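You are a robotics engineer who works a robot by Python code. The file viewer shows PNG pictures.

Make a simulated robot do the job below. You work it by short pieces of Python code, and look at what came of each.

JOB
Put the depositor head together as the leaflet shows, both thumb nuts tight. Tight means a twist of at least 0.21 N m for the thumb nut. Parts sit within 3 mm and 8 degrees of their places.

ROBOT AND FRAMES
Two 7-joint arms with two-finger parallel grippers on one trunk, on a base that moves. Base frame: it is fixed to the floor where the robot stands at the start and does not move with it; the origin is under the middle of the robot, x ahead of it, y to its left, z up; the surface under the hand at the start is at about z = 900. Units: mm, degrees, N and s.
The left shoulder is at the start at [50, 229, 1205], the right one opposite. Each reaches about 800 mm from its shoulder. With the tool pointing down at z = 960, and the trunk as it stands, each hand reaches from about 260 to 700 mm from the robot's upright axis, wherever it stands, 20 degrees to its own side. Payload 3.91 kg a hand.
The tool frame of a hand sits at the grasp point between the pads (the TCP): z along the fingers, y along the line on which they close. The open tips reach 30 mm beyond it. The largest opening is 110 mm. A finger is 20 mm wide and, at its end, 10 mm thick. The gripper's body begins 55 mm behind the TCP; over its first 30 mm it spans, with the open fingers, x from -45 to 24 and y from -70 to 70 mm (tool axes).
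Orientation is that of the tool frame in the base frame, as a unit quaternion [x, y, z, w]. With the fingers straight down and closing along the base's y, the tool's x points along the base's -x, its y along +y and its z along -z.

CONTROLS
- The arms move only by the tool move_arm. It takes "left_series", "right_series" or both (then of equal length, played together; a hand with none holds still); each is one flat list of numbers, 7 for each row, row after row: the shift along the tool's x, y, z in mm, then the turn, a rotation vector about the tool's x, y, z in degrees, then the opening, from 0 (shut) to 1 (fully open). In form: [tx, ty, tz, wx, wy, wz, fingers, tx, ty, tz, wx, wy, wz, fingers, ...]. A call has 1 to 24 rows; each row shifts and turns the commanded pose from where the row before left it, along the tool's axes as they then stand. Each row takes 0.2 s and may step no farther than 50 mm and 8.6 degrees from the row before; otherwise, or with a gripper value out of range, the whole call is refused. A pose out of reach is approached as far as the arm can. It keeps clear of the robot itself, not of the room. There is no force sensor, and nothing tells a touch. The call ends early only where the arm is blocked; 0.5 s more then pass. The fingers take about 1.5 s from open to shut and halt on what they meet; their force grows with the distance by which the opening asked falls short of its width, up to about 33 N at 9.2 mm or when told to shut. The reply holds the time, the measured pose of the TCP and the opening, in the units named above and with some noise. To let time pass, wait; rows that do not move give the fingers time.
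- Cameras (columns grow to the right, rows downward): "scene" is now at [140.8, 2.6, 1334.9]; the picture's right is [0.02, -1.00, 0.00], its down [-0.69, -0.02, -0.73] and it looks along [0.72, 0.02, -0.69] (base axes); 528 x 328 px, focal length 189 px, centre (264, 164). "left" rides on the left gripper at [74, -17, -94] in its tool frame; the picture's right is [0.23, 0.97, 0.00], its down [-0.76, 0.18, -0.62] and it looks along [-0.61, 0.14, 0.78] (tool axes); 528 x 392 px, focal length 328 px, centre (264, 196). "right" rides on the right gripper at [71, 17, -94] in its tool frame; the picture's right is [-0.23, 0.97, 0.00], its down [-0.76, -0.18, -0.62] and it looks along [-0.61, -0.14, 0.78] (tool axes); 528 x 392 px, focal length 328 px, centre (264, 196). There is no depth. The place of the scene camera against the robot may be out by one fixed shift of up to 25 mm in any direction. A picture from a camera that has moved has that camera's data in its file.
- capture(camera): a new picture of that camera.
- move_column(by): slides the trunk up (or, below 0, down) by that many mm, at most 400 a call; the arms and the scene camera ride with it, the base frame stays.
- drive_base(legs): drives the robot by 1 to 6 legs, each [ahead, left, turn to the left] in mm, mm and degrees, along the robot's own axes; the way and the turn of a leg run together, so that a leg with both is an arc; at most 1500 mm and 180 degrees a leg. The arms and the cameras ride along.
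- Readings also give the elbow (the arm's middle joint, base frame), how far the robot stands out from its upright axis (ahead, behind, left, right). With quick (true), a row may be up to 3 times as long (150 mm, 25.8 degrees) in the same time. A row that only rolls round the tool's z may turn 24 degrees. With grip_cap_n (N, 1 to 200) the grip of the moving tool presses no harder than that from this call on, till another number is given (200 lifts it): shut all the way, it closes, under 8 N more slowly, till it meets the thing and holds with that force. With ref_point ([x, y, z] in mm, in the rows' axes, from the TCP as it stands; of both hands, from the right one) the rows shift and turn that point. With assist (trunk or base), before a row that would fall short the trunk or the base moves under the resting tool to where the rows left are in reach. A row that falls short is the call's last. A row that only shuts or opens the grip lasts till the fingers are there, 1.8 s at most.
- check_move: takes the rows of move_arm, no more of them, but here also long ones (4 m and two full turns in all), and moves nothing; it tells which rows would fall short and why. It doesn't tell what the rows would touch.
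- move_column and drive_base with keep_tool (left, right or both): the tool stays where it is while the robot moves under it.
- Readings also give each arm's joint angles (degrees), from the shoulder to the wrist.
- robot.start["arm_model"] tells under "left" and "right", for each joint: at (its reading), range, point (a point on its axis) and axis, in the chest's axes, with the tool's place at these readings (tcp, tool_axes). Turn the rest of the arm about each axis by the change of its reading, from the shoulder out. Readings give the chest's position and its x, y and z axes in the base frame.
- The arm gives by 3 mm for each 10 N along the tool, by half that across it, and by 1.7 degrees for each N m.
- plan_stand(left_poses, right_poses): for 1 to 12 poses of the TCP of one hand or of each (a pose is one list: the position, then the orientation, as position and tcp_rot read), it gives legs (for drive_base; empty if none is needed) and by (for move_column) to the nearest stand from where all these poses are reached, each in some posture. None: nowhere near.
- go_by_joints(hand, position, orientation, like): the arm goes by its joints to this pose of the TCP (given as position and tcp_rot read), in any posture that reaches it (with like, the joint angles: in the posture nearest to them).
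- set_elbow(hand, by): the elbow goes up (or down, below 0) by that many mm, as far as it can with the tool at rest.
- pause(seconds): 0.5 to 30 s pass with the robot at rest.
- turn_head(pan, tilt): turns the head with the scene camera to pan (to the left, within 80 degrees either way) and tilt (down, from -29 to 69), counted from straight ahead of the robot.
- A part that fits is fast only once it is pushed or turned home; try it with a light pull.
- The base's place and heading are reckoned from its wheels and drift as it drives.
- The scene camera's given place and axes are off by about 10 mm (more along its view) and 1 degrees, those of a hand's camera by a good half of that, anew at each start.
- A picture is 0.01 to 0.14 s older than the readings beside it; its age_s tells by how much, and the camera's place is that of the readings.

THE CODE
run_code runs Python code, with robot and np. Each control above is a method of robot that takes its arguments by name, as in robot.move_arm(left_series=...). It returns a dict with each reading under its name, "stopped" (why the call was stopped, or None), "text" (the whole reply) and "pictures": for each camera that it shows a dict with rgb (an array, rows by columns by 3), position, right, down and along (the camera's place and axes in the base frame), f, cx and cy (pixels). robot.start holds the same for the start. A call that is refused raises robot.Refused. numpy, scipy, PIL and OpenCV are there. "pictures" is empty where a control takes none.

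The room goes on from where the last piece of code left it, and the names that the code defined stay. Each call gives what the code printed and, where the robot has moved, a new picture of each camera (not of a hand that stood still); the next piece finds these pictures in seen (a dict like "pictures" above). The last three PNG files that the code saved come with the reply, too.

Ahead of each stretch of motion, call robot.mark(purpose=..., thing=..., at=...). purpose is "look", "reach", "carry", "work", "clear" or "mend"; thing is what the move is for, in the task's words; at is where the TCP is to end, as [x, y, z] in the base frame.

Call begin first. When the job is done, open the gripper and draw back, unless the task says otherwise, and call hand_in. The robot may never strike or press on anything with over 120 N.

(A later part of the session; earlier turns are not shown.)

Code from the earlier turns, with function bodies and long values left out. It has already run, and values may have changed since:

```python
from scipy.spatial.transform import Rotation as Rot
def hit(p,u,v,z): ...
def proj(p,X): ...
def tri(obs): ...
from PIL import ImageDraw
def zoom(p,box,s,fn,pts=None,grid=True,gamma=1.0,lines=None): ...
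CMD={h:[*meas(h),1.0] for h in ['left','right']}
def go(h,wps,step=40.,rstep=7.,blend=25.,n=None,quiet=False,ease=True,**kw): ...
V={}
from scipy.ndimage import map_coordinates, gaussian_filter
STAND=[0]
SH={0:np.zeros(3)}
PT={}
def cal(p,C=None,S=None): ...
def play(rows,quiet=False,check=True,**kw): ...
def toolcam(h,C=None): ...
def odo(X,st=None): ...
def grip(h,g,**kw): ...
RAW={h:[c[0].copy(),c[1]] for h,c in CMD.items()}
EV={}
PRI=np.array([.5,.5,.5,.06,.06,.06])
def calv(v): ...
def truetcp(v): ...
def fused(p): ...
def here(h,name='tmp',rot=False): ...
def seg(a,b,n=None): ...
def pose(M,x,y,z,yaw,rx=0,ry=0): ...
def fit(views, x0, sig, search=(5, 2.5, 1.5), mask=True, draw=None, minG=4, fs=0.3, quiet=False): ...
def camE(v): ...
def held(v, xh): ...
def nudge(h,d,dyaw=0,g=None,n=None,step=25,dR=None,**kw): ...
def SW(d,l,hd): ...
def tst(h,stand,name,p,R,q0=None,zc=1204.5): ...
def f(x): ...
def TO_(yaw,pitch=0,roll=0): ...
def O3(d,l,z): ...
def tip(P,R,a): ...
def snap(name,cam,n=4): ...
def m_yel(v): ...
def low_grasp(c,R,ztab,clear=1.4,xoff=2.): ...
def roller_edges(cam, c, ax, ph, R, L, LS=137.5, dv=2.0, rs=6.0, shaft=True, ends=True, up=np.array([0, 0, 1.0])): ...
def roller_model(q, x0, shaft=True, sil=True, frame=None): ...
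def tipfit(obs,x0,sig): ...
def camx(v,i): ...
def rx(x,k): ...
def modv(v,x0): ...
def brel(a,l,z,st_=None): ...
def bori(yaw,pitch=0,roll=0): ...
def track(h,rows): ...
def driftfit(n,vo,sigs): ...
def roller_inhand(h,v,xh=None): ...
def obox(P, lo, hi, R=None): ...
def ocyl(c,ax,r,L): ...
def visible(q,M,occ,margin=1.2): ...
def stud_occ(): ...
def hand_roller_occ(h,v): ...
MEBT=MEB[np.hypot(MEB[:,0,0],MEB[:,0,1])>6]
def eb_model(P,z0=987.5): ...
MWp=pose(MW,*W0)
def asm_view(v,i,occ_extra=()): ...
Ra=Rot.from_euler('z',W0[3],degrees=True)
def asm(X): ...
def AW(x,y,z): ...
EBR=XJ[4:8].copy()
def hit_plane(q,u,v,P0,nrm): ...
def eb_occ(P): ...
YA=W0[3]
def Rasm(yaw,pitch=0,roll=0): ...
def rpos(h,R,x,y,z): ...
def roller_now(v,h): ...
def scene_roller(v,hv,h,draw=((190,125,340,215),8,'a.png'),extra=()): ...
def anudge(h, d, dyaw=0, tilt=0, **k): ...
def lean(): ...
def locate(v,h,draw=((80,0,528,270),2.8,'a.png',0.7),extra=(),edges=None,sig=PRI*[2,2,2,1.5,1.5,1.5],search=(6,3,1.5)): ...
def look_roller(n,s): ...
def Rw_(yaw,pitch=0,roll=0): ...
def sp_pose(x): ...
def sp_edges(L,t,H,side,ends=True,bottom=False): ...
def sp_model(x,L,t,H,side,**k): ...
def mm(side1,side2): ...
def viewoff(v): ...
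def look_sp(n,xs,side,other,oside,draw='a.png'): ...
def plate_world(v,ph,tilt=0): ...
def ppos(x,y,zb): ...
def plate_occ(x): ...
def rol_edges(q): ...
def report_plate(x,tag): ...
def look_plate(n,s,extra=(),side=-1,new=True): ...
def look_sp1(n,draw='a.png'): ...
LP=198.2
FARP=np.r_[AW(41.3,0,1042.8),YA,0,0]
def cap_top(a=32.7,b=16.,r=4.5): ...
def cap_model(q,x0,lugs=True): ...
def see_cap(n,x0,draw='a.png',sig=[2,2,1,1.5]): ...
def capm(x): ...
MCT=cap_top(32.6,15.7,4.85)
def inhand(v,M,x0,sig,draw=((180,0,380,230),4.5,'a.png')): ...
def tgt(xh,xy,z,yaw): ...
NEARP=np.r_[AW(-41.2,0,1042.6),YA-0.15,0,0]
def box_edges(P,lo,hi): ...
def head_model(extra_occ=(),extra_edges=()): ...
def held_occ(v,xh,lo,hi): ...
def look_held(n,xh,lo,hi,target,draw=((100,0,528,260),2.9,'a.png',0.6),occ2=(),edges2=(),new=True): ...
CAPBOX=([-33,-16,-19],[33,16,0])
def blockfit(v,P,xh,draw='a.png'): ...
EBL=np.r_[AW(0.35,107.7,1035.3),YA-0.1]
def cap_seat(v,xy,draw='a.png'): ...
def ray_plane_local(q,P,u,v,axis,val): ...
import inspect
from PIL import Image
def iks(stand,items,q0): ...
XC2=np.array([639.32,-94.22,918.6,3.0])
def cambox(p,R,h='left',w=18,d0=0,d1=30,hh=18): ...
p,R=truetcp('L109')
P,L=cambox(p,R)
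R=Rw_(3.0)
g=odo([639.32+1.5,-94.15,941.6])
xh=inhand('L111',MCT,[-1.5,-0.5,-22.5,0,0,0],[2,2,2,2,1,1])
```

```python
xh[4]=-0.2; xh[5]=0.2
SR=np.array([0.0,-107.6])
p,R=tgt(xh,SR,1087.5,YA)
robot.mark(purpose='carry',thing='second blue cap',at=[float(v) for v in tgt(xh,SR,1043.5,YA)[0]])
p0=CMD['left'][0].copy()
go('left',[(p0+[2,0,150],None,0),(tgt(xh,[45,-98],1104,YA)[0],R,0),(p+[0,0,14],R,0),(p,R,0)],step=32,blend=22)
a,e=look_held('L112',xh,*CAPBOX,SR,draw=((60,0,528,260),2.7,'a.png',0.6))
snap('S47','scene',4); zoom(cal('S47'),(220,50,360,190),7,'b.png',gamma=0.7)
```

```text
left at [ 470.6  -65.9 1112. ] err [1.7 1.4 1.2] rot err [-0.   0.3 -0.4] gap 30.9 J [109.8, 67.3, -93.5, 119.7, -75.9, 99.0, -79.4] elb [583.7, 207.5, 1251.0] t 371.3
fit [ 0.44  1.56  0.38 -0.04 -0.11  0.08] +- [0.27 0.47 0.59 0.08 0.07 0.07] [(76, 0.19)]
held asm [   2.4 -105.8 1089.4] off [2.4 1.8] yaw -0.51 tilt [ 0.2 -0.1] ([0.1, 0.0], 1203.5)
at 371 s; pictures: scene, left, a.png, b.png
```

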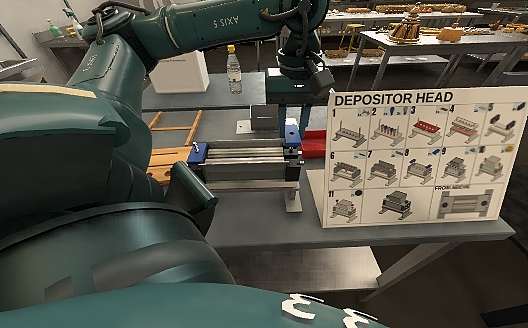

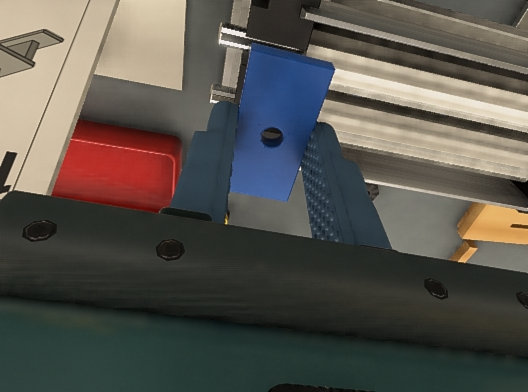

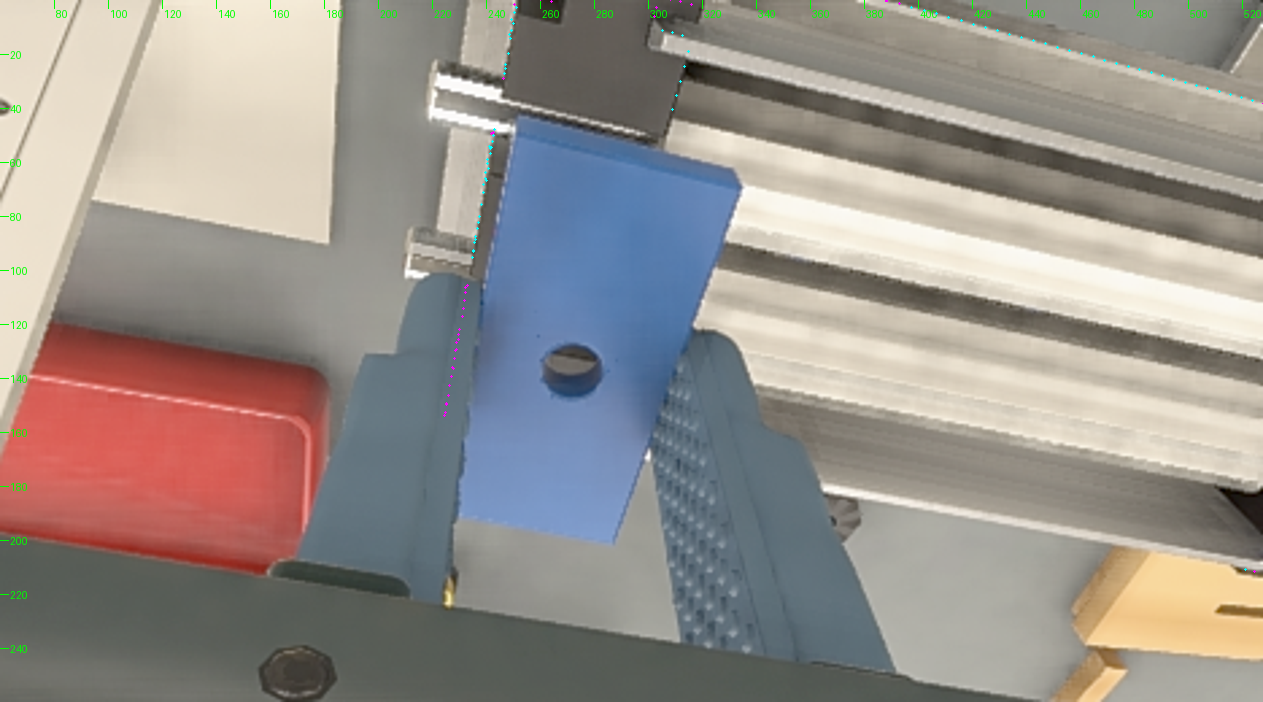

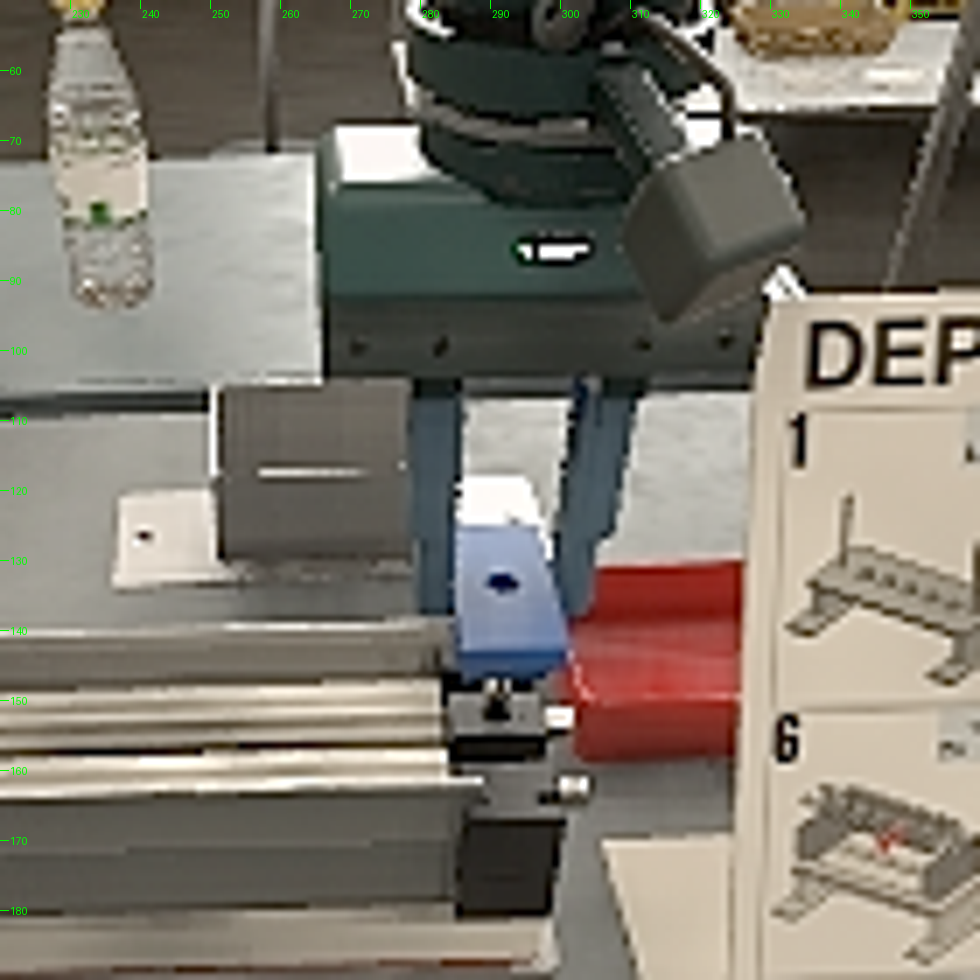

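```python
def plate_top(x,sides=(-1.5,1.5)):
    c,R=sp_pose(x); return np.concatenate([seg(c+R.apply([s,-LP/2,0]),c+R.apply([s,LP/2,0]),40) for s in sides])
PE=[plate_top(NEARP),plate_top(FARP,(1.5,))]
a,e=look_held('L112',xh,*CAPBOX,SR,draw=((180,0,528,260),3.6,'a.png',0.8),edges2=PE,new=False)
p,R=truetcp('L112')
def boxl(lo,hi):
    c=lambda i,j,k:[(lo,hi)[i][0],(lo,hi)[j][1],(lo,hi)[k][2]]
    return [[c(0,0,k),c(1,0,k),c(1,1,k),c(0,1,k),c(0,0,k)] for k in(0,1)]+[[c(i,j,0),c(i,j,1)] for i in(0,1) for j in(0,1)]
zoom(cal('S47'),(250,50,350,130),11,'b.png',gamma=0.7,lines=[p+R.apply(l) for l in boxl([-24,-58,-110],[24,58,-55])],pts=[PT['leafTL']])
print(asm(PT['leafTL']),asm(PT['leafBL']))
X,r_=tri([(calv('S45'),328.1,92.6),(calv('L112'),49.5,195)]); print(asm(X),r_)
q=calv('L112'); print(proj(q,PT['leafTL']),proj(q,PT['leafTL']*0.8+PT['leafBL']*0.2),proj(q,PT['leafTL']*0.6+PT['leafBL']*0.4))
```

```text
fit [ 0.85 -0.22 -2.37  0.01 -0.07  0.13] +- [0.25 0.28 0.23 0.07 0.06 0.05] [(134, 0.35)]
held asm [  -0.8 -106.  1090.4] off [-0.8  1.6] yaw -0.52 tilt [ 0.3 -0. ] ([0.1, 0.0], 1203.5)
[  31.8 -175.5 1161.3] [-122.4 -176.6  902.1]
[ -45.7 -143.  1193.3] [[-2.7, 1.1], [-62.6, 1.4]]
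[ 15.9 311.4] [ 79.2 130.7] [122.8   6.1]
at 371 s; pictures: a.png, b.png
```

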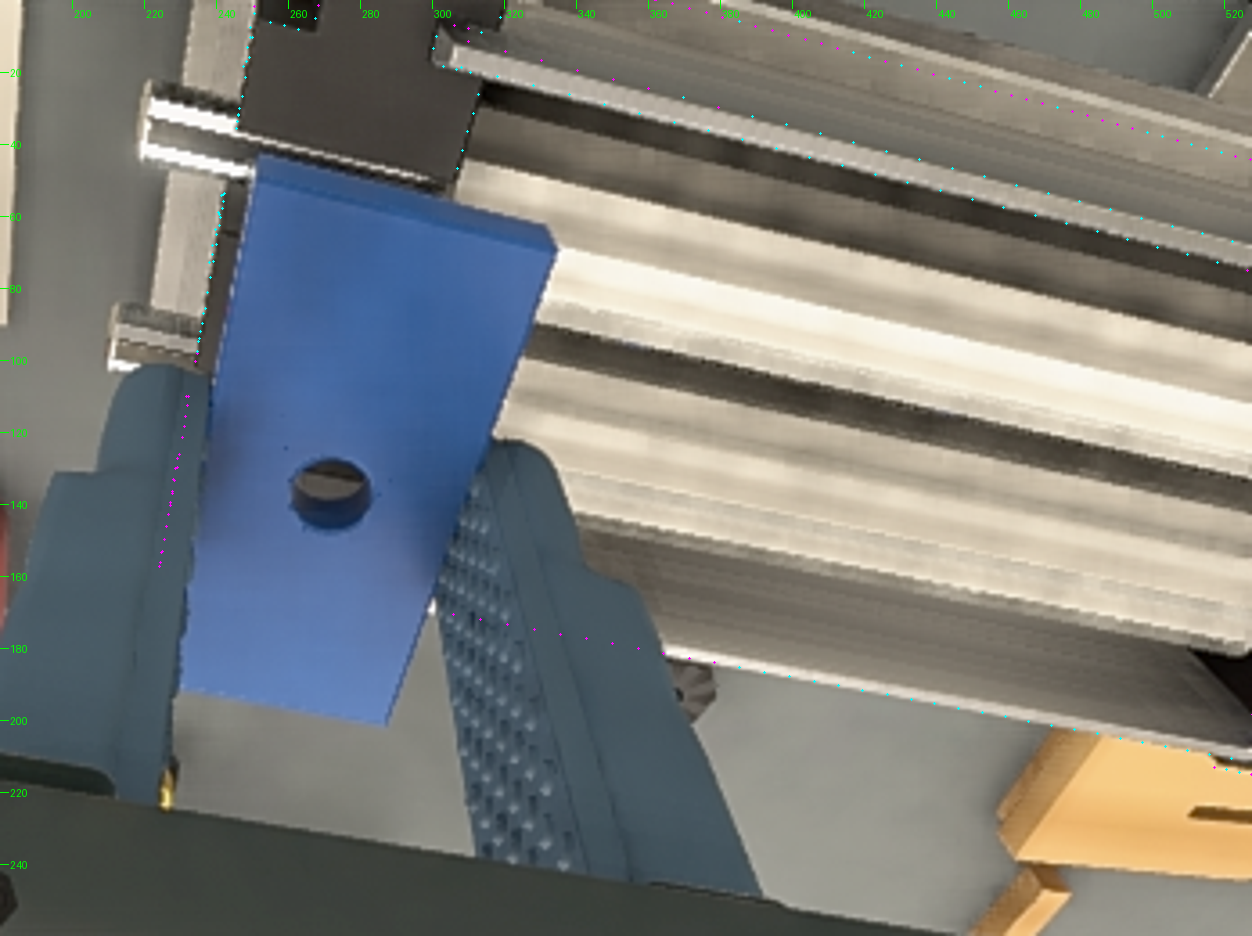

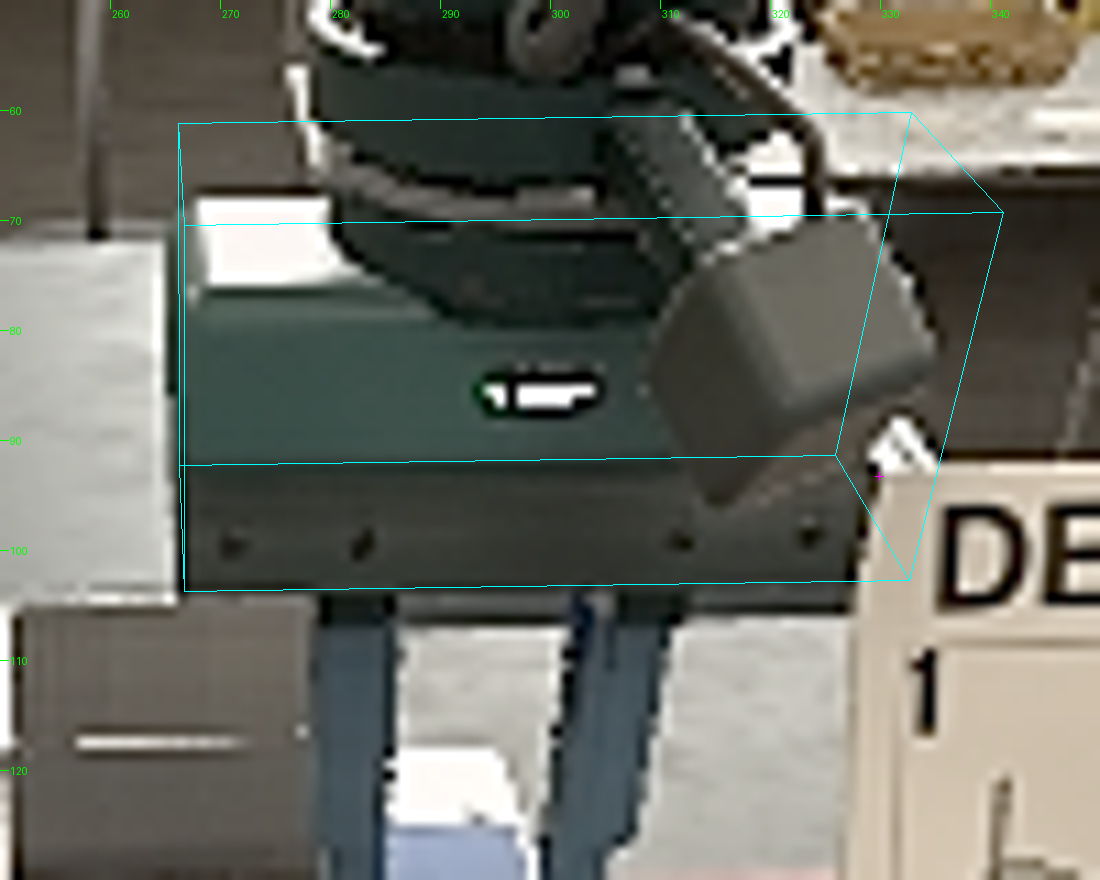

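```python
print(MWp.shape, asm(MWp[:,0]).min(0),asm(MWp[:,0]).max(0))
q=calv('L112')
zoom(q,(205,0,335,110),10,'a.png',gamma=0.55)
E=eb_model(EBR); im=Image.open('a.png'); d=ImageDraw.Draw(im)
for u,v in proj(q,E[:,0]):
    X_,Y_=(u-205)*10,v*10; d.ellipse([X_-2,Y_-2,X_+2,Y_+2],fill=(0,255,255))
im.save('a.png')
zoom(q,(255,120,290,155),20,'b.png',gamma=0.6)
```

```text
(420, 2, 3) [ -48.1 -124.   987.5] [ 48.1 124.  987.5]
at 371 s; pictures: a.png, b.png
```

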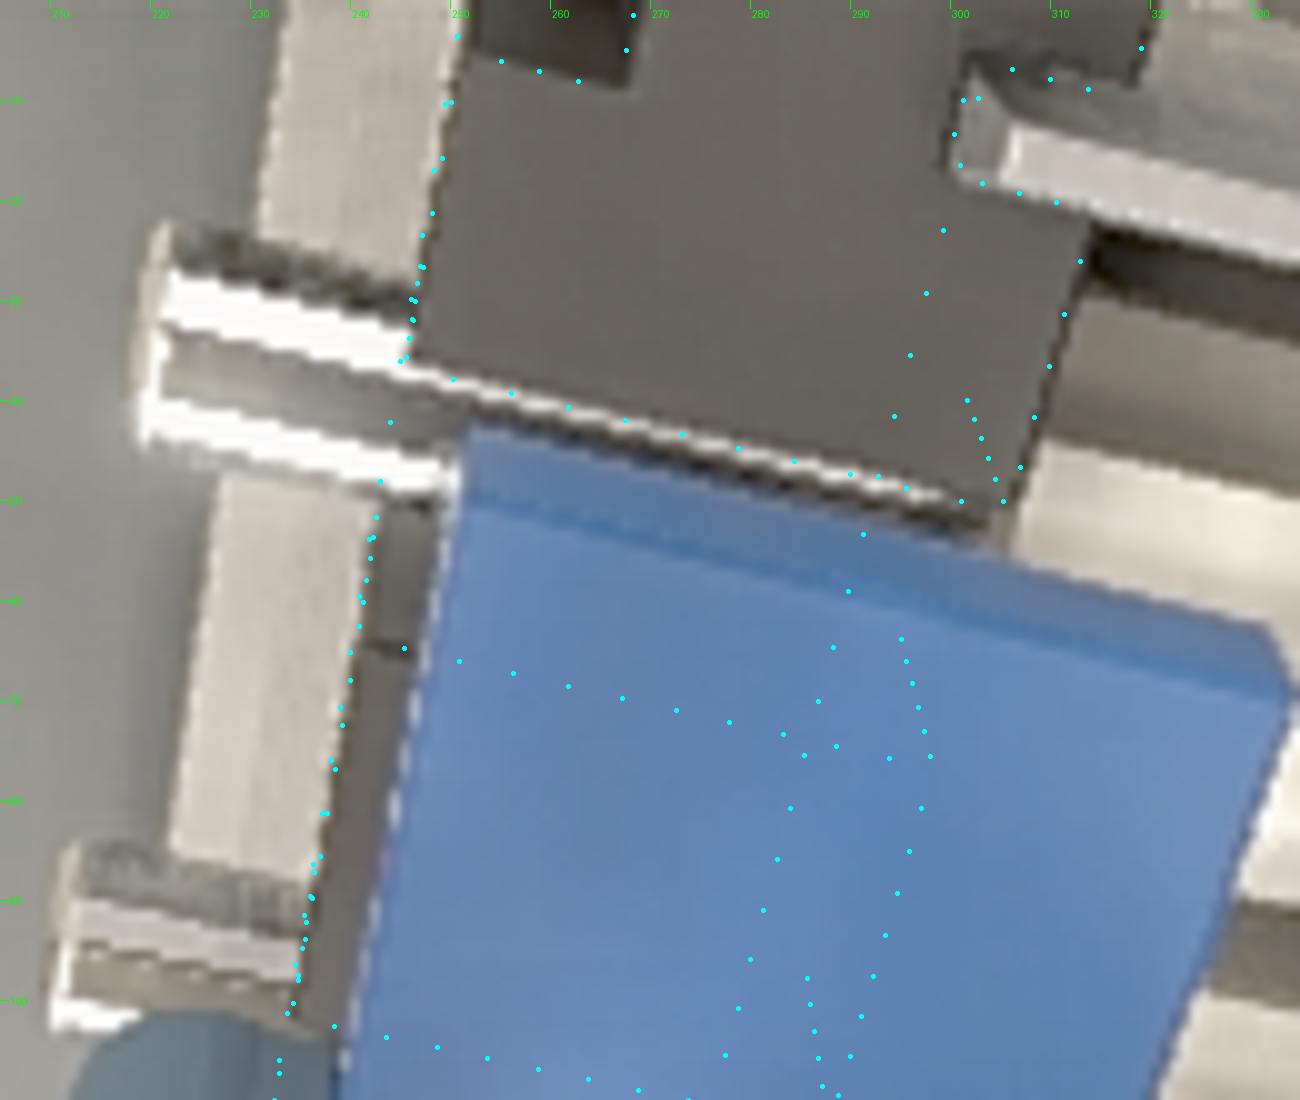

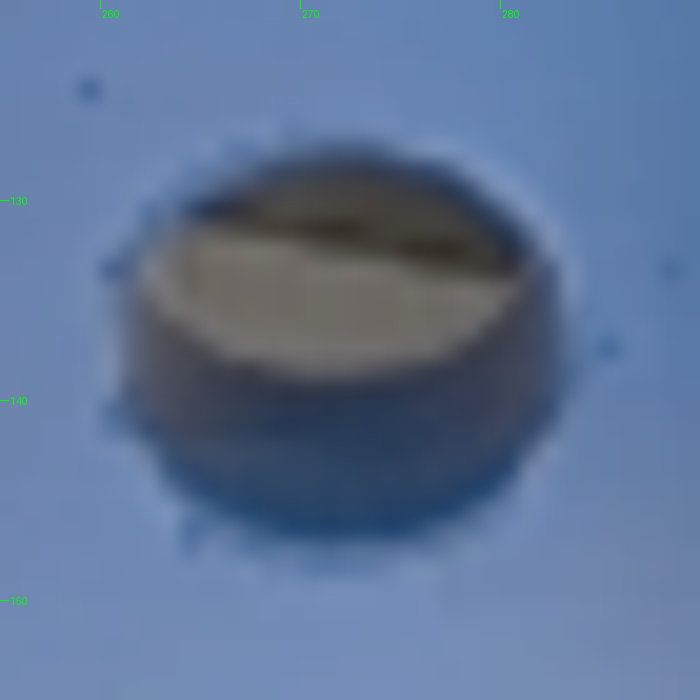

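```python
def see_R(n,xh,new=True,draw=((205,0,345,150),7,'a.png',0.55),x0=None,P=EBR,through=True):
    if new: here('left',n,rot=True); snap(n,'left',6)
    if x0 is None: x0=np.zeros(6)
    EV[n]=np.array(x0,float); q=calv(n)
    occ=held_occ(n,xh,*CAPBOX)+plate_occ(NEARP)+plate_occ(FARP)+eb_occ(P)+stud_occ()
    M=pose(MEBT,*P); M=M[visible(q,M,occ,margin=0.4)]
    E=[M]
    if through:
        c,R=held(n,xh); L=np.concatenate([pose(seg([x,-6,0],[x,6,0],12),*P) for x in(10.7,24.2)])
        def inhole(z):
            o=R.inv().apply(q['position']-c); d=R.inv().apply(L[:,0]-q['position']); t=(z-o[2])/d[:,2]; return np.linalg.norm((o+d*t[:,None])[:,:2],axis=1)<3.9
        E.append(L[inhole(0)&inhole(-8)])
    M=np.concatenate(E)
    sig=PRI*[4,4,3,1.5,1.5,1.5]
    xx=fit([(lambda x:camE(n)(x+x0),lambda x:M)],np.zeros(6),sig,search=(2.5,1.5,1.2),minG=1.5,draw={0:draw})
    EV[n]=xx+x0
    c,R=held(n,xh); e=R.as_euler('ZYX',degrees=True); a=asm(c); print('held asm',a.round(2),'yaw',round(e[0]-YA,2),'tilt',e[1:].round(2),'fk z',round(fused(V[n])[0][2]+xh[2],1),lean()); return a,e
ev0=EV['L112'].copy()
a,e=see_R('L112',xh,new=False,x0=ev0)
```

```text
fit [ 0.06 -0.56  1.12 -0.    0.01 -0.01] +- [0.29 0.5  0.77 0.09 0.09 0.08] [(25, 0.1)]
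held asm [  -0.6 -105.9 1089.2] yaw -0.51 tilt [ 0.3 -0. ] fk z 1088.7 ([0.1, 0.0], 1203.5)
at 371 s; pictures: a.png
```

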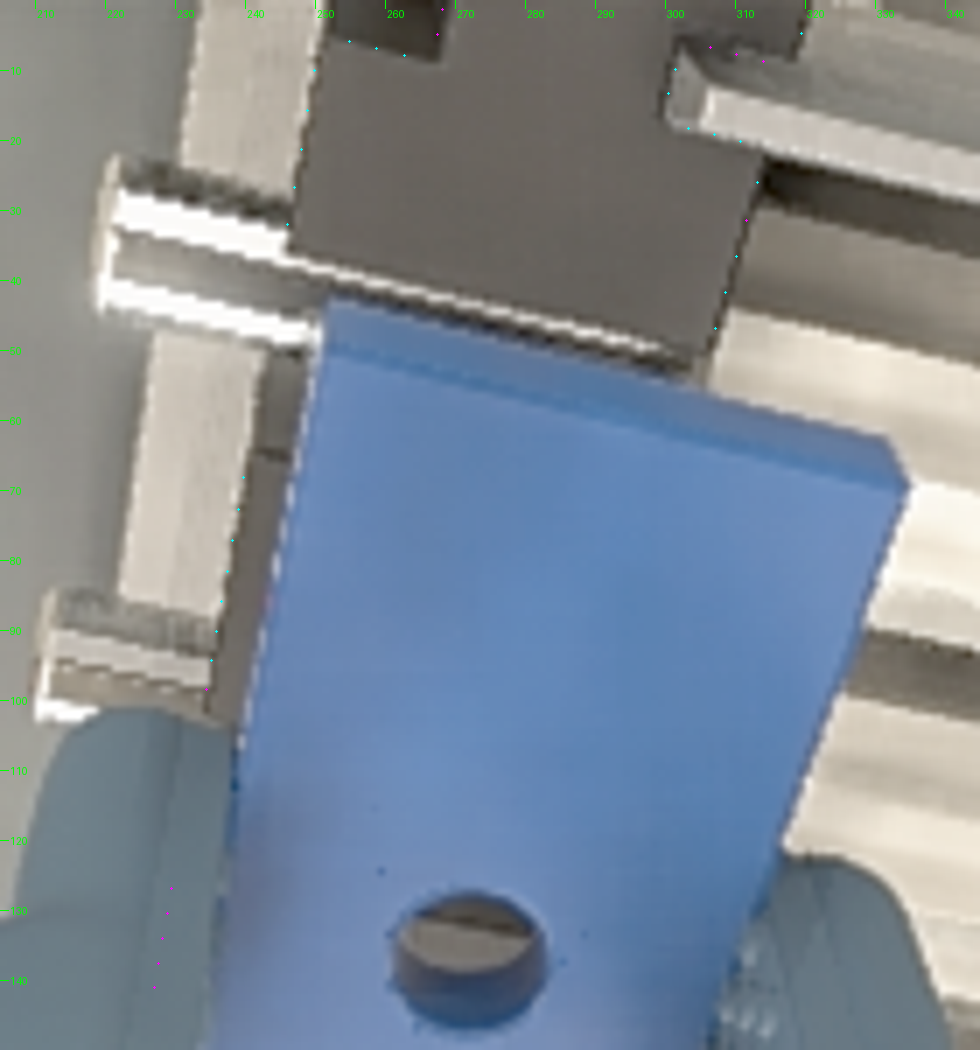

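```python
q=calv('L112')
def edge_v(q,u,v0,w=2.0,du=1.5,slope=0.22):
    im=gaussian_filter(q['rgb'].astype(float).mean(2),0.4); s=np.arange(-w,w+.01,0.05); us=np.arange(-du,du+.01,0.5)
    f=lambda o:np.mean([map_coordinates(im,[v0+s+o+slope*a-0.5,np.full(len(s),u+a-0.5)],order=3) for a in us],0)
    g=f(.5)-f(-.5); j=np.argmax(np.abs(g)); return v0+s[j],g[j]
for u,v in [(255,38),(270,41.5),(290,46.3),(244,65.3),(272,132.5),(259,7),(308,19.5)]:
    vv,g=edge_v(q,u,v,1.5); print(u,round(vv,2),round(g),asm(hit(q,u,vv,1035.7)).round(2))
print(asm(EBR[:3]))
```

```text
255 38.65 101 [ -24.4 -118.8 1035.7]
270 42.15 71 [ -24.4 -111.1 1035.7]
290 46.9 107 [ -24.5 -100.7 1035.7]
244 65.7 19 [ -10.2 -121.8 1035.7]
272 132.7 28 [  24.7  -98.2 1035.7]
259 7.05 21 [ -38.4 -119.8 1035.7]
308 19.5 -72 [ -38.4  -95.5 1035.7]
[   0.  -107.9 1035.7]
at 371 s; pictures: none, as the robot has not moved
```

```python
print('raw-meas',Ra.inv().apply(Rot.from_euler('z',SH[11][2],degrees=True).apply(RAW['left'][0]-CMD['left'][0])))
anudge('left',[1.0,-1.3,-8],0.4,n=3)
CAPBOX=([-33,-16,-8],[33,16,0])
a,e=see_R('L113',xh,x0=EV['L112'])
print('raw-meas',Ra.inv().apply(Rot.from_euler('z',SH[11][2],degrees=True).apply(RAW['left'][0]-CMD['left'][0])))
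```

```text
raw-meas [ 0.6 -0.5 -1.9]
fit [ 1.34 -0.28  1.51 -0.    0.01 -0.01] +- [0.28 0.43 0.66 0.09 0.09 0.09] [(23, 0.2)]
held asm [   0.4 -106.6 1078.5] yaw 0.06 tilt [ 0.1 -0. ] fk z 1079.4 ([0.1, 0.0], 1203.4)
raw-meas [ 1.1  0.5 -0.6]
at 372 s; pictures: scene, left, a.png
```

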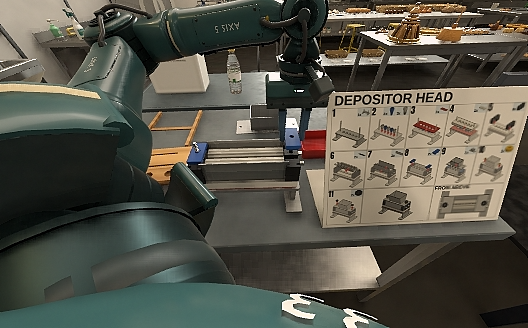

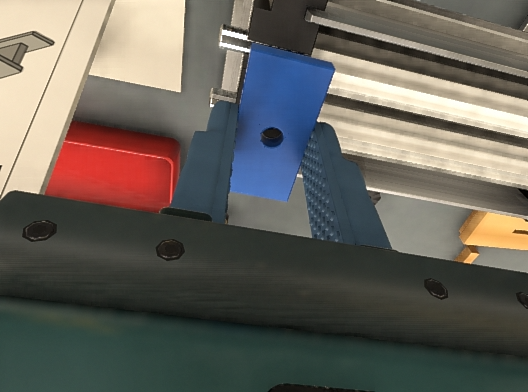

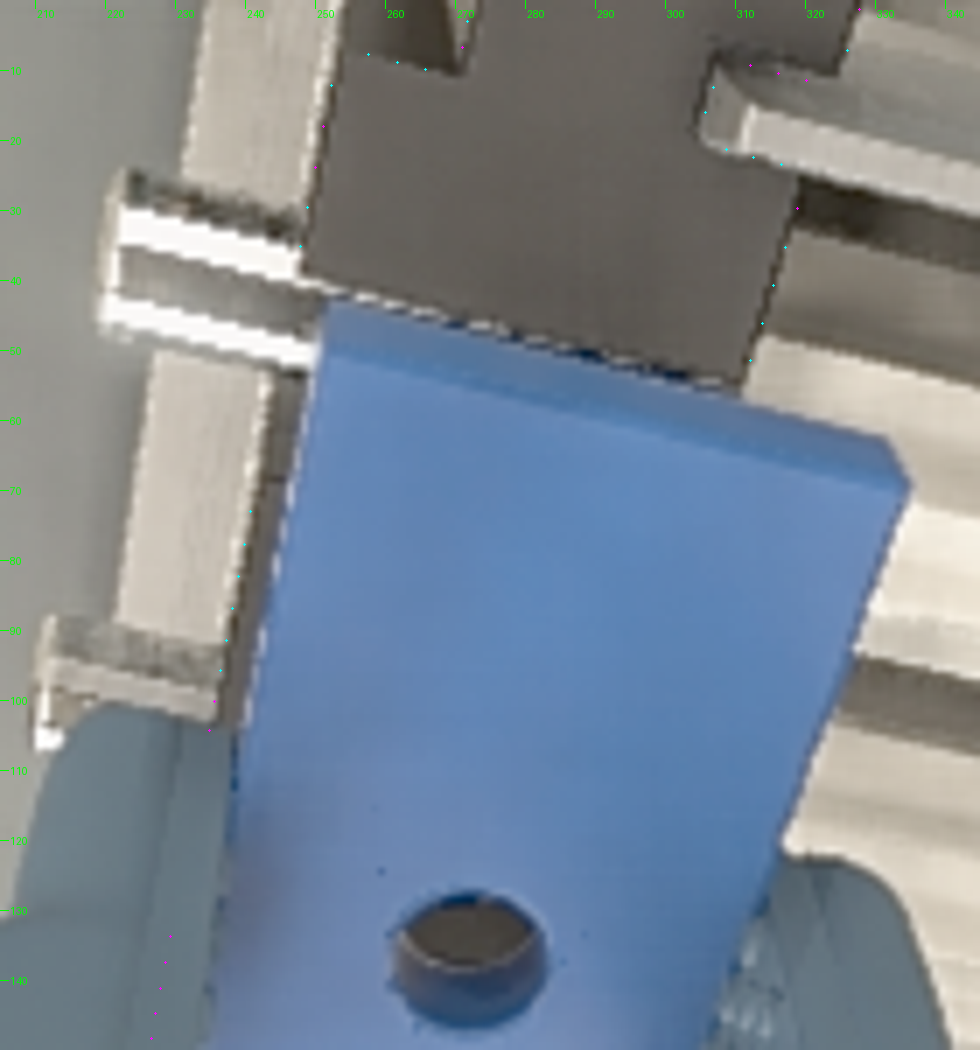

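```python
def apath(h,ds,n=None,step=25,dyaw=0,g=None):
    # a path of shifts along the assembly's axes, counted from the present pose
    p,R,_=CMD[h]; Z=Rot.from_euler('z',YA-SH[STAND[0]][2],degrees=True); R2=Rot.from_euler('z',dyaw,degrees=True)*R
    rows=[];pp,rp=p,R
    for i,d in enumerate(ds):
        pn=p+Z.apply(d); rows.append([*rp.inv().apply(pn-pp),*(rp.inv()*R2).as_rotvec(degrees=True),CMD[h][2] if g is None else g]); pp,rp=pn,R2
    return play({h:rows},quiet=True)
def rawoff(h='left'): return Rot.from_euler('z',SH[STAND[0]][2]-YA,degrees=True).apply(RAW[h][0]-CMD[h][0]).round(1)
apath('left',[[-0.4,-0.9,-0.5],[-0.4,-0.9,-2.5],[-0.4,-0.9,-5],[-0.4,-0.9,-8],[-0.4,-0.9,-11]])
a,e=see_R('L114',xh,x0=EV['L113']); print(rawoff())
```

```text
fit [-0.8   0.01  0.16 -0.   -0.01  0.  ] +- [0.26 0.39 0.6  0.09 0.09 0.09] [(19, 0.08)]
held asm [   0.2 -107.  1067.8] yaw 0.02 tilt [ 0.2 -0. ] fk z 1068.7 ([0.0, 0.0], 1203.4)
[ 1.3 -0.7 -1. ]
at 374 s; pictures: scene, left, a.png
```

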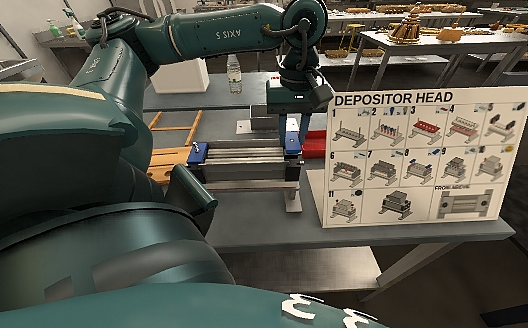

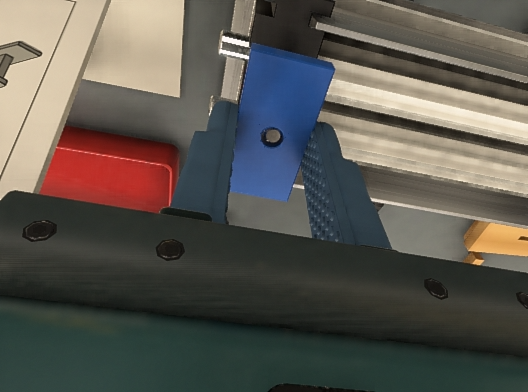

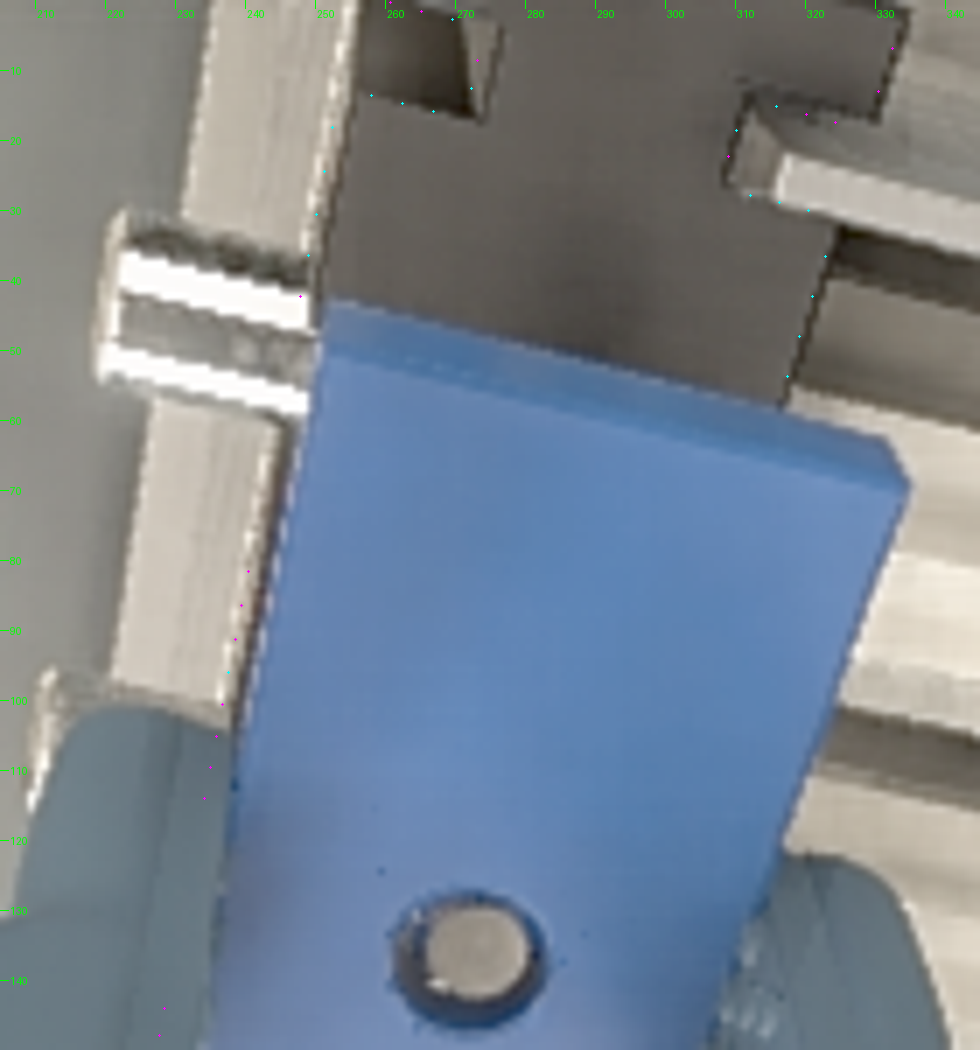

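```python
apath('left',[[0,0.1,-3],[-0.1,0.2,-7.5],[-0.2,0.3,-11.5]])
a,e=see_R('L115',xh,x0=EV['L114']+[-1,0,0,0,0,0],draw=((225,0,365,190),6,'a.png',0.55)); print(rawoff())
```

```text
fit [ 0.52  1.36 -0.95 -0.02 -0.   -0.01] +- [0.25 0.29 0.21 0.09 0.09 0.09] [(30, 0.16)]
held asm [  -0.1 -107.  1057.4] yaw 0.09 tilt [ 0.2 -0.1] fk z 1056.8 ([0.1, 0.0], 1203.4)
[ 2.  -0.8 -0.5]
at 375 s; pictures: scene, left, a.png
```

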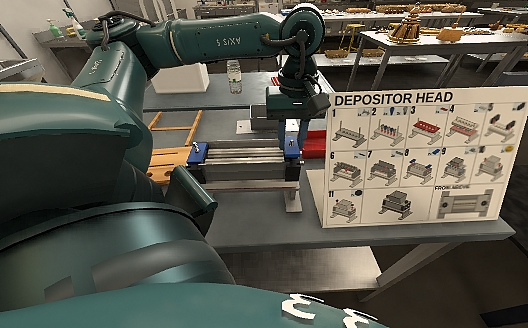

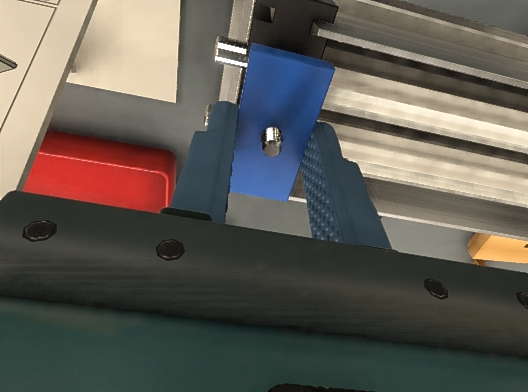

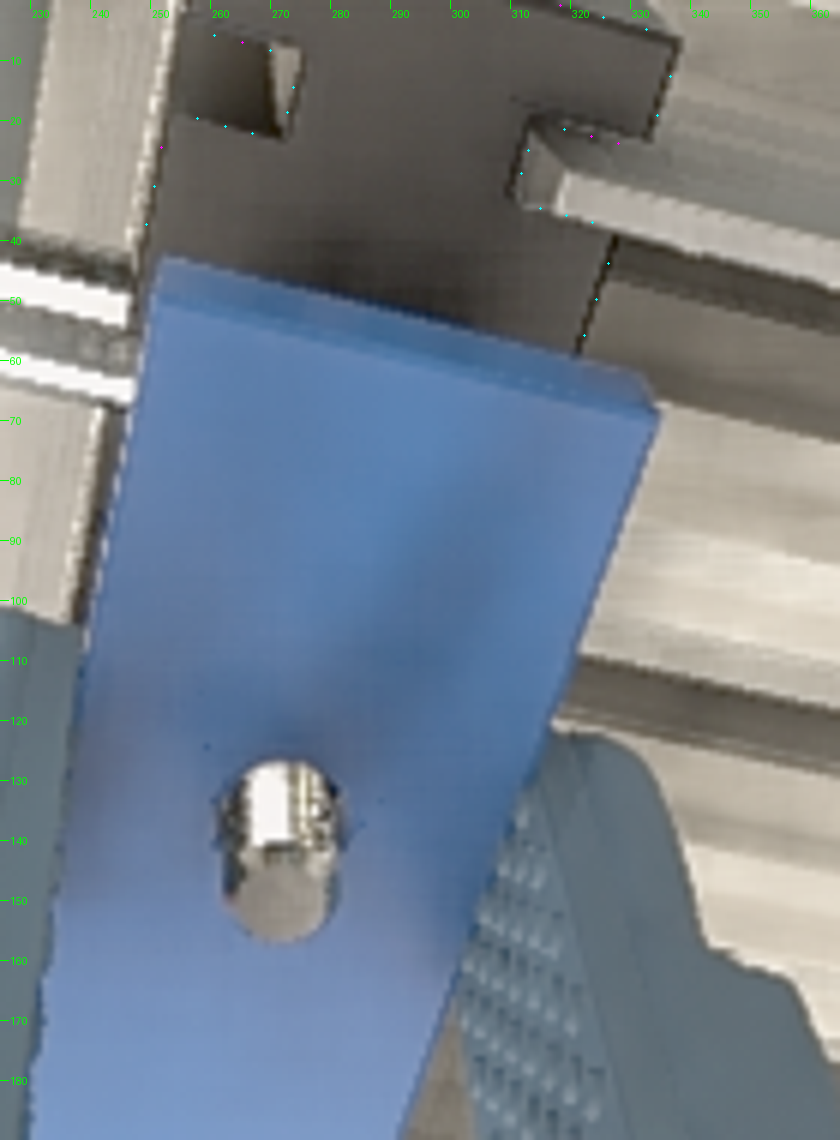

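```python
apath('left',[[0,0,-2.5],[0,0,-5],[0,0,-7]])
a,e=see_R('L116',xh,x0=EV['L115'],draw=((225,0,365,190),6,'a.png',0.55)); print(rawoff())
x_=inhand('L116',MCT,xh,[1,1,1,1,1,1],draw=((180,0,380,230),3,'b.png'))
```

```text
fit [-0.19 -1.43  1.52 -0.   -0.   -0.  ] +- [0.24 0.35 0.52 0.09 0.09 0.08] [(27, 0.27)]
held asm [   0.1 -106.8 1054.5] yaw -0.04 tilt [ 0.1 -0.3] fk z 1055.9 ([-0.9, 0.5], 1205.7)
[ 1.7 -1.3 -6.6]
fit [ -1.88  -0.5  -21.98  -0.01   0.39   1.23] +- [0.15 0.09 0.35 0.14 0.58 0.3 ] [(50, 0.18)]
at 375 s; pictures: scene, a.png, b.png
```

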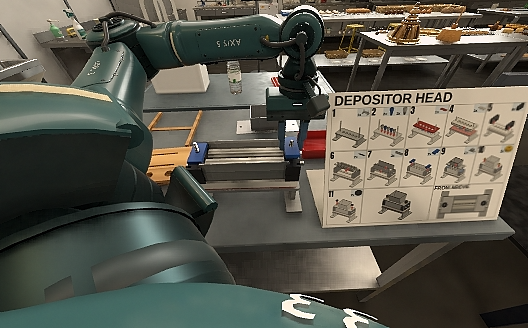

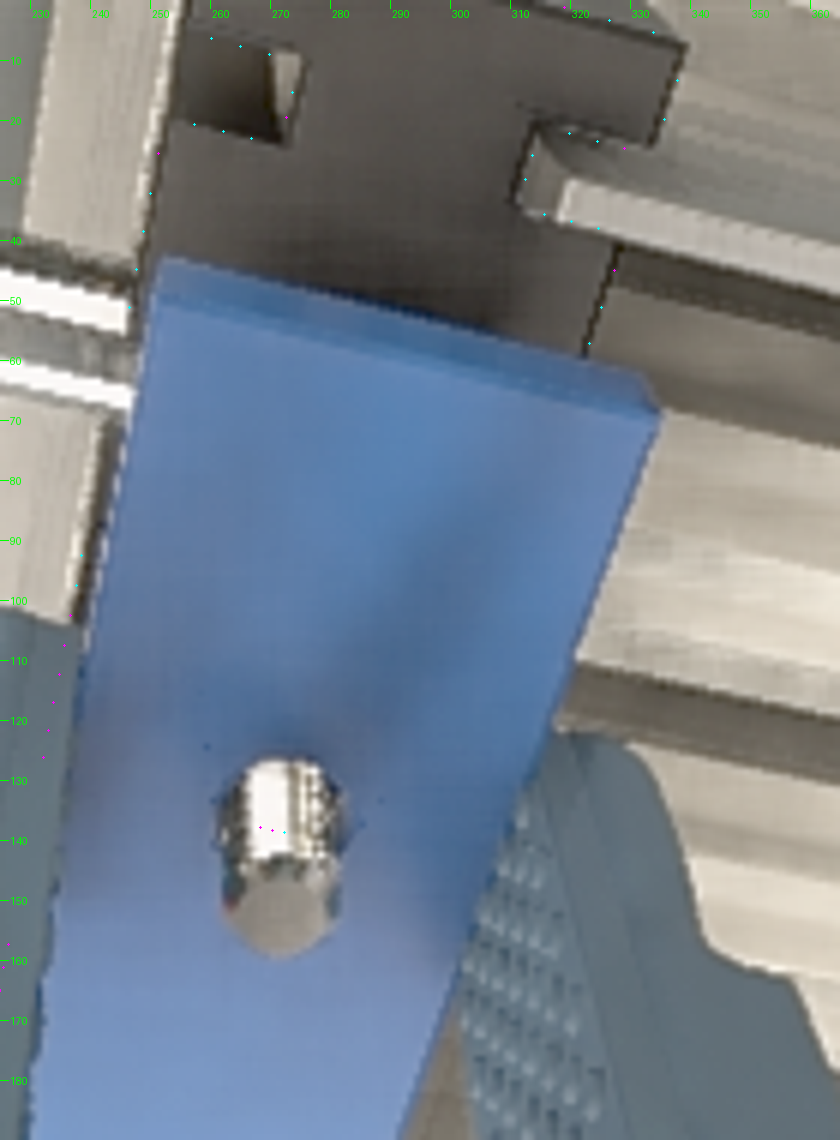

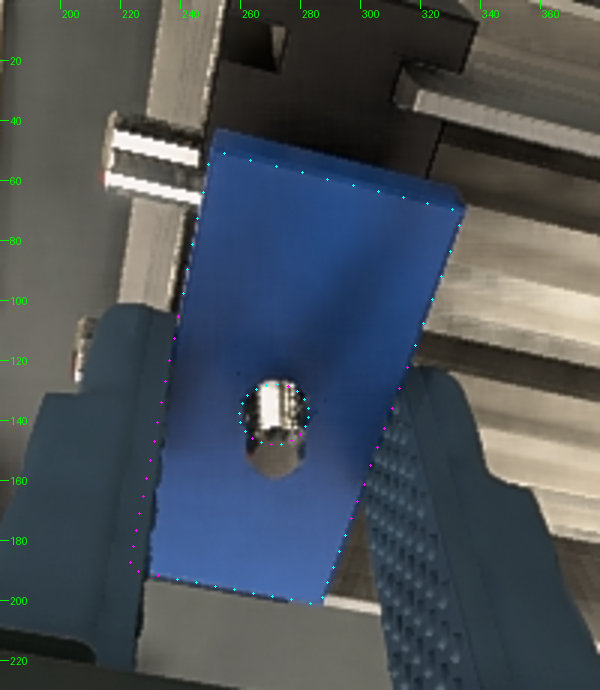

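```python
def capblock(n,P,dz,ev0,draw='a.png',sz=0.3):
    q=calv(n); occ=held_occ(n,xh,*CAPBOX)+plate_occ(NEARP)+plate_occ(FARP)+eb_occ(P)+stud_occ()
    M=pose(MEBT,*P); M=M[visible(q,M,occ,margin=0.4)]
    MC=np.concatenate([MCT[np.linalg.norm(MCT[:,0,:2],axis=1)>8],seg([-33,-16,-8],[-33,16,-8],12)])
    x0=np.r_[np.zeros(6),P[0],P[1],P[2]+dz,P[3],0,0]; c,R=held(n,xh); x0[6:8]=c[:2]
    x=fit([(lambda x:camE(n)(x[:6]+ev0),lambda x:np.concatenate([M,pose(MC,*x[6:])]))],x0,np.r_[PRI*[4,4,4,2,2,2],1,1,sz,.5,.3,.3],search=(3,2,1.5),minG=1.5,draw={0:((215,0,365,210),5.5,draw,0.55)})
    print('cap rel block',Ra.inv().apply(x[6:9]-P[:3]).round(2),'yaw',round(x[9]-P[3],2)); return x
x=capblock('L116',EBR,18.2,EV['L116'])
print(np.unique(MEBT[:,0,0].round(1),return_counts=True))
```

```text
fit [   0.16   -0.56    0.9    -0.02   -0.01    0.01  490.68 -106.59 1054.04  -11.42    0.01    0.26] +- [0.31 0.35 0.33 0.11 0.11 0.11 0.12 0.13 0.27 0.18 0.28 0.26] [(69, 0.23)]
cap rel block [ 0.1  1.3 18.4] yaw -0.24
(array([-50.2, -48. , -45.6, -43.4, -41.7, -40.2, -38.5, -36.2, -33.8, -31.3, -28.9, -26.4, -24.2, -10.7,  -8.5,  -6.1,  -3.6,  -1.2,   1.2,   3.6,
         6.1,   8.5,  10.7,  24.2,  26.4,  28.9,  31.3,  33.8,  36.2,  38.5,  40.2,  41.7,  43.4,  45.6,  48. ,  50.2]), array([10,  2,  2,  6,  2,  2,  6,  2,  2,  2,  2,  2, 10, 10,  2,  2,  2,  2,  2,  2,  2,  2, 10, 10,  2,  2,  2,  2,  2,  6,  2,  2,  6,  2,  2,
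       10]))
at 375 s; pictures: a.png
```

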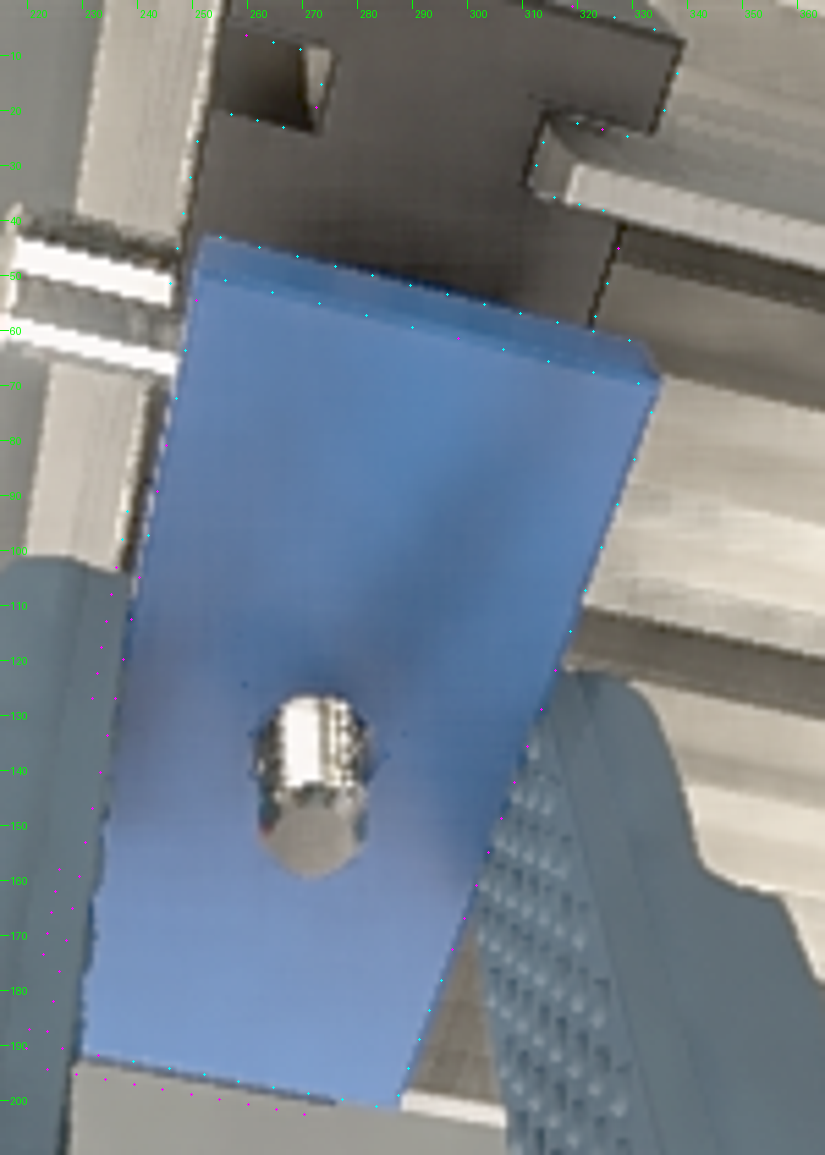

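```python
xh2=xh.copy()
for k in range(100,109):
    n=f'L{k}'; p,R=fused(V[n]); print(n,p.round(1),V[n]['gap'],n in EV, asm(truetcp(n)[0]).round(1))
```

```text
L100 [ 526.9  145.2 1087.4] 31.1 True [   2.1  107.5 1088.2]
L101 [ 527.2  144.5 1075.6] 31.1 True [   1.9  107.3 1075.7]
L102 [ 527.   145.1 1075.8] 31.1 True [   1.7  107.5 1075.7]
L103 [ 525.8  145.8 1075.2] 31.1 True [   0.4  108.7 1074.8]
L104 [ 526.2  146.1 1066.9] 31.1 True [   0.5  108.2 1067.3]
L105 [ 526.1  146.2 1067. ] 31.1 True [   0.5  108.5 1066.9]
L106 [ 527.4  145.9 1067.5] 31.1 True [   1.2  108.7 1067.2]
L107 [ 527.5  146.  1067.4] 31.1 True [   1.5  108.7 1067.1]
L108 [ 528.2  147.1 1066.4] 40.6 True [   3.1  108.4 1065.8]
at 375 s; pictures: none, as the robot has not moved
```

```python
xh=np.array([-1,0,-20.4,0,0,0.])
for n,dz,fn in [('L101',18.2,'a.png'),('L102',18.2,'d.png'),('L103',18.0,'b.png'),('L104',9.5,'d.png'),('L108',8,'c.png')]:
    print(n); x=capblock(n,EBL,dz,EV[n],draw=fn,sz=0.5)
xh=xh2.copy()
```

```text
L101
fit [   0.66   -1.05    2.2    -0.02   -0.03    0.02  533.28  103.57 1053.87  -11.17    0.12    0.23] +- [0.31 0.36 0.42 0.11 0.11 0.11 0.14 0.14 0.42 0.16 0.28 0.22] [(64, 0.18)]
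cap rel block [ 0.7  0.1 18.6] yaw 0.13
L102
fit [   0.48   -0.93    2.09   -0.01   -0.03    0.04  533.18  103.58 1053.86  -11.14    0.05    0.18] +- [0.31 0.36 0.39 0.11 0.12 0.11 0.14 0.14 0.41 0.16 0.28 0.23] [(63, 0.18)]
cap rel block [ 0.6  0.1 18.6] yaw 0.16
L103
fit [   0.18   -0.19   -0.04   -0.09   -0.03   -0.02  531.99  105.08 1054.12  -11.15    0.09   -0.04] +- [0.32 0.35 0.22 0.11 0.11 0.11 0.15 0.15 0.32 0.17 0.28 0.24] [(73, 0.29)]
cap rel block [-0.9  1.4 18.8] yaw 0.15
L104
fit [  -0.08    0.15   -0.08    0.04   -0.02    0.04  532.03  104.45 1046.05  -11.4     0.07   -0.56] +- [0.3  0.34 0.2  0.11 0.11 0.1  0.12 0.13 0.31 0.17 0.28 0.26] [(76, 0.21)]
cap rel block [-0.7  0.8 10.8] yaw -0.1
L108
fit [   0.06   -0.08    0.21   -0.01   -0.03    0.02  535.02  103.33 1043.7   -11.29    0.04   -0.03] +- [0.29 0.36 0.2  0.12 0.11 0.1  0.15 0.12 0.38 0.17 0.29 0.27] [(78, 0.18)]
cap rel block [2.5 0.2 8.4] yaw 0.01
at 375 s; pictures: b.png, d.png, c.png
```

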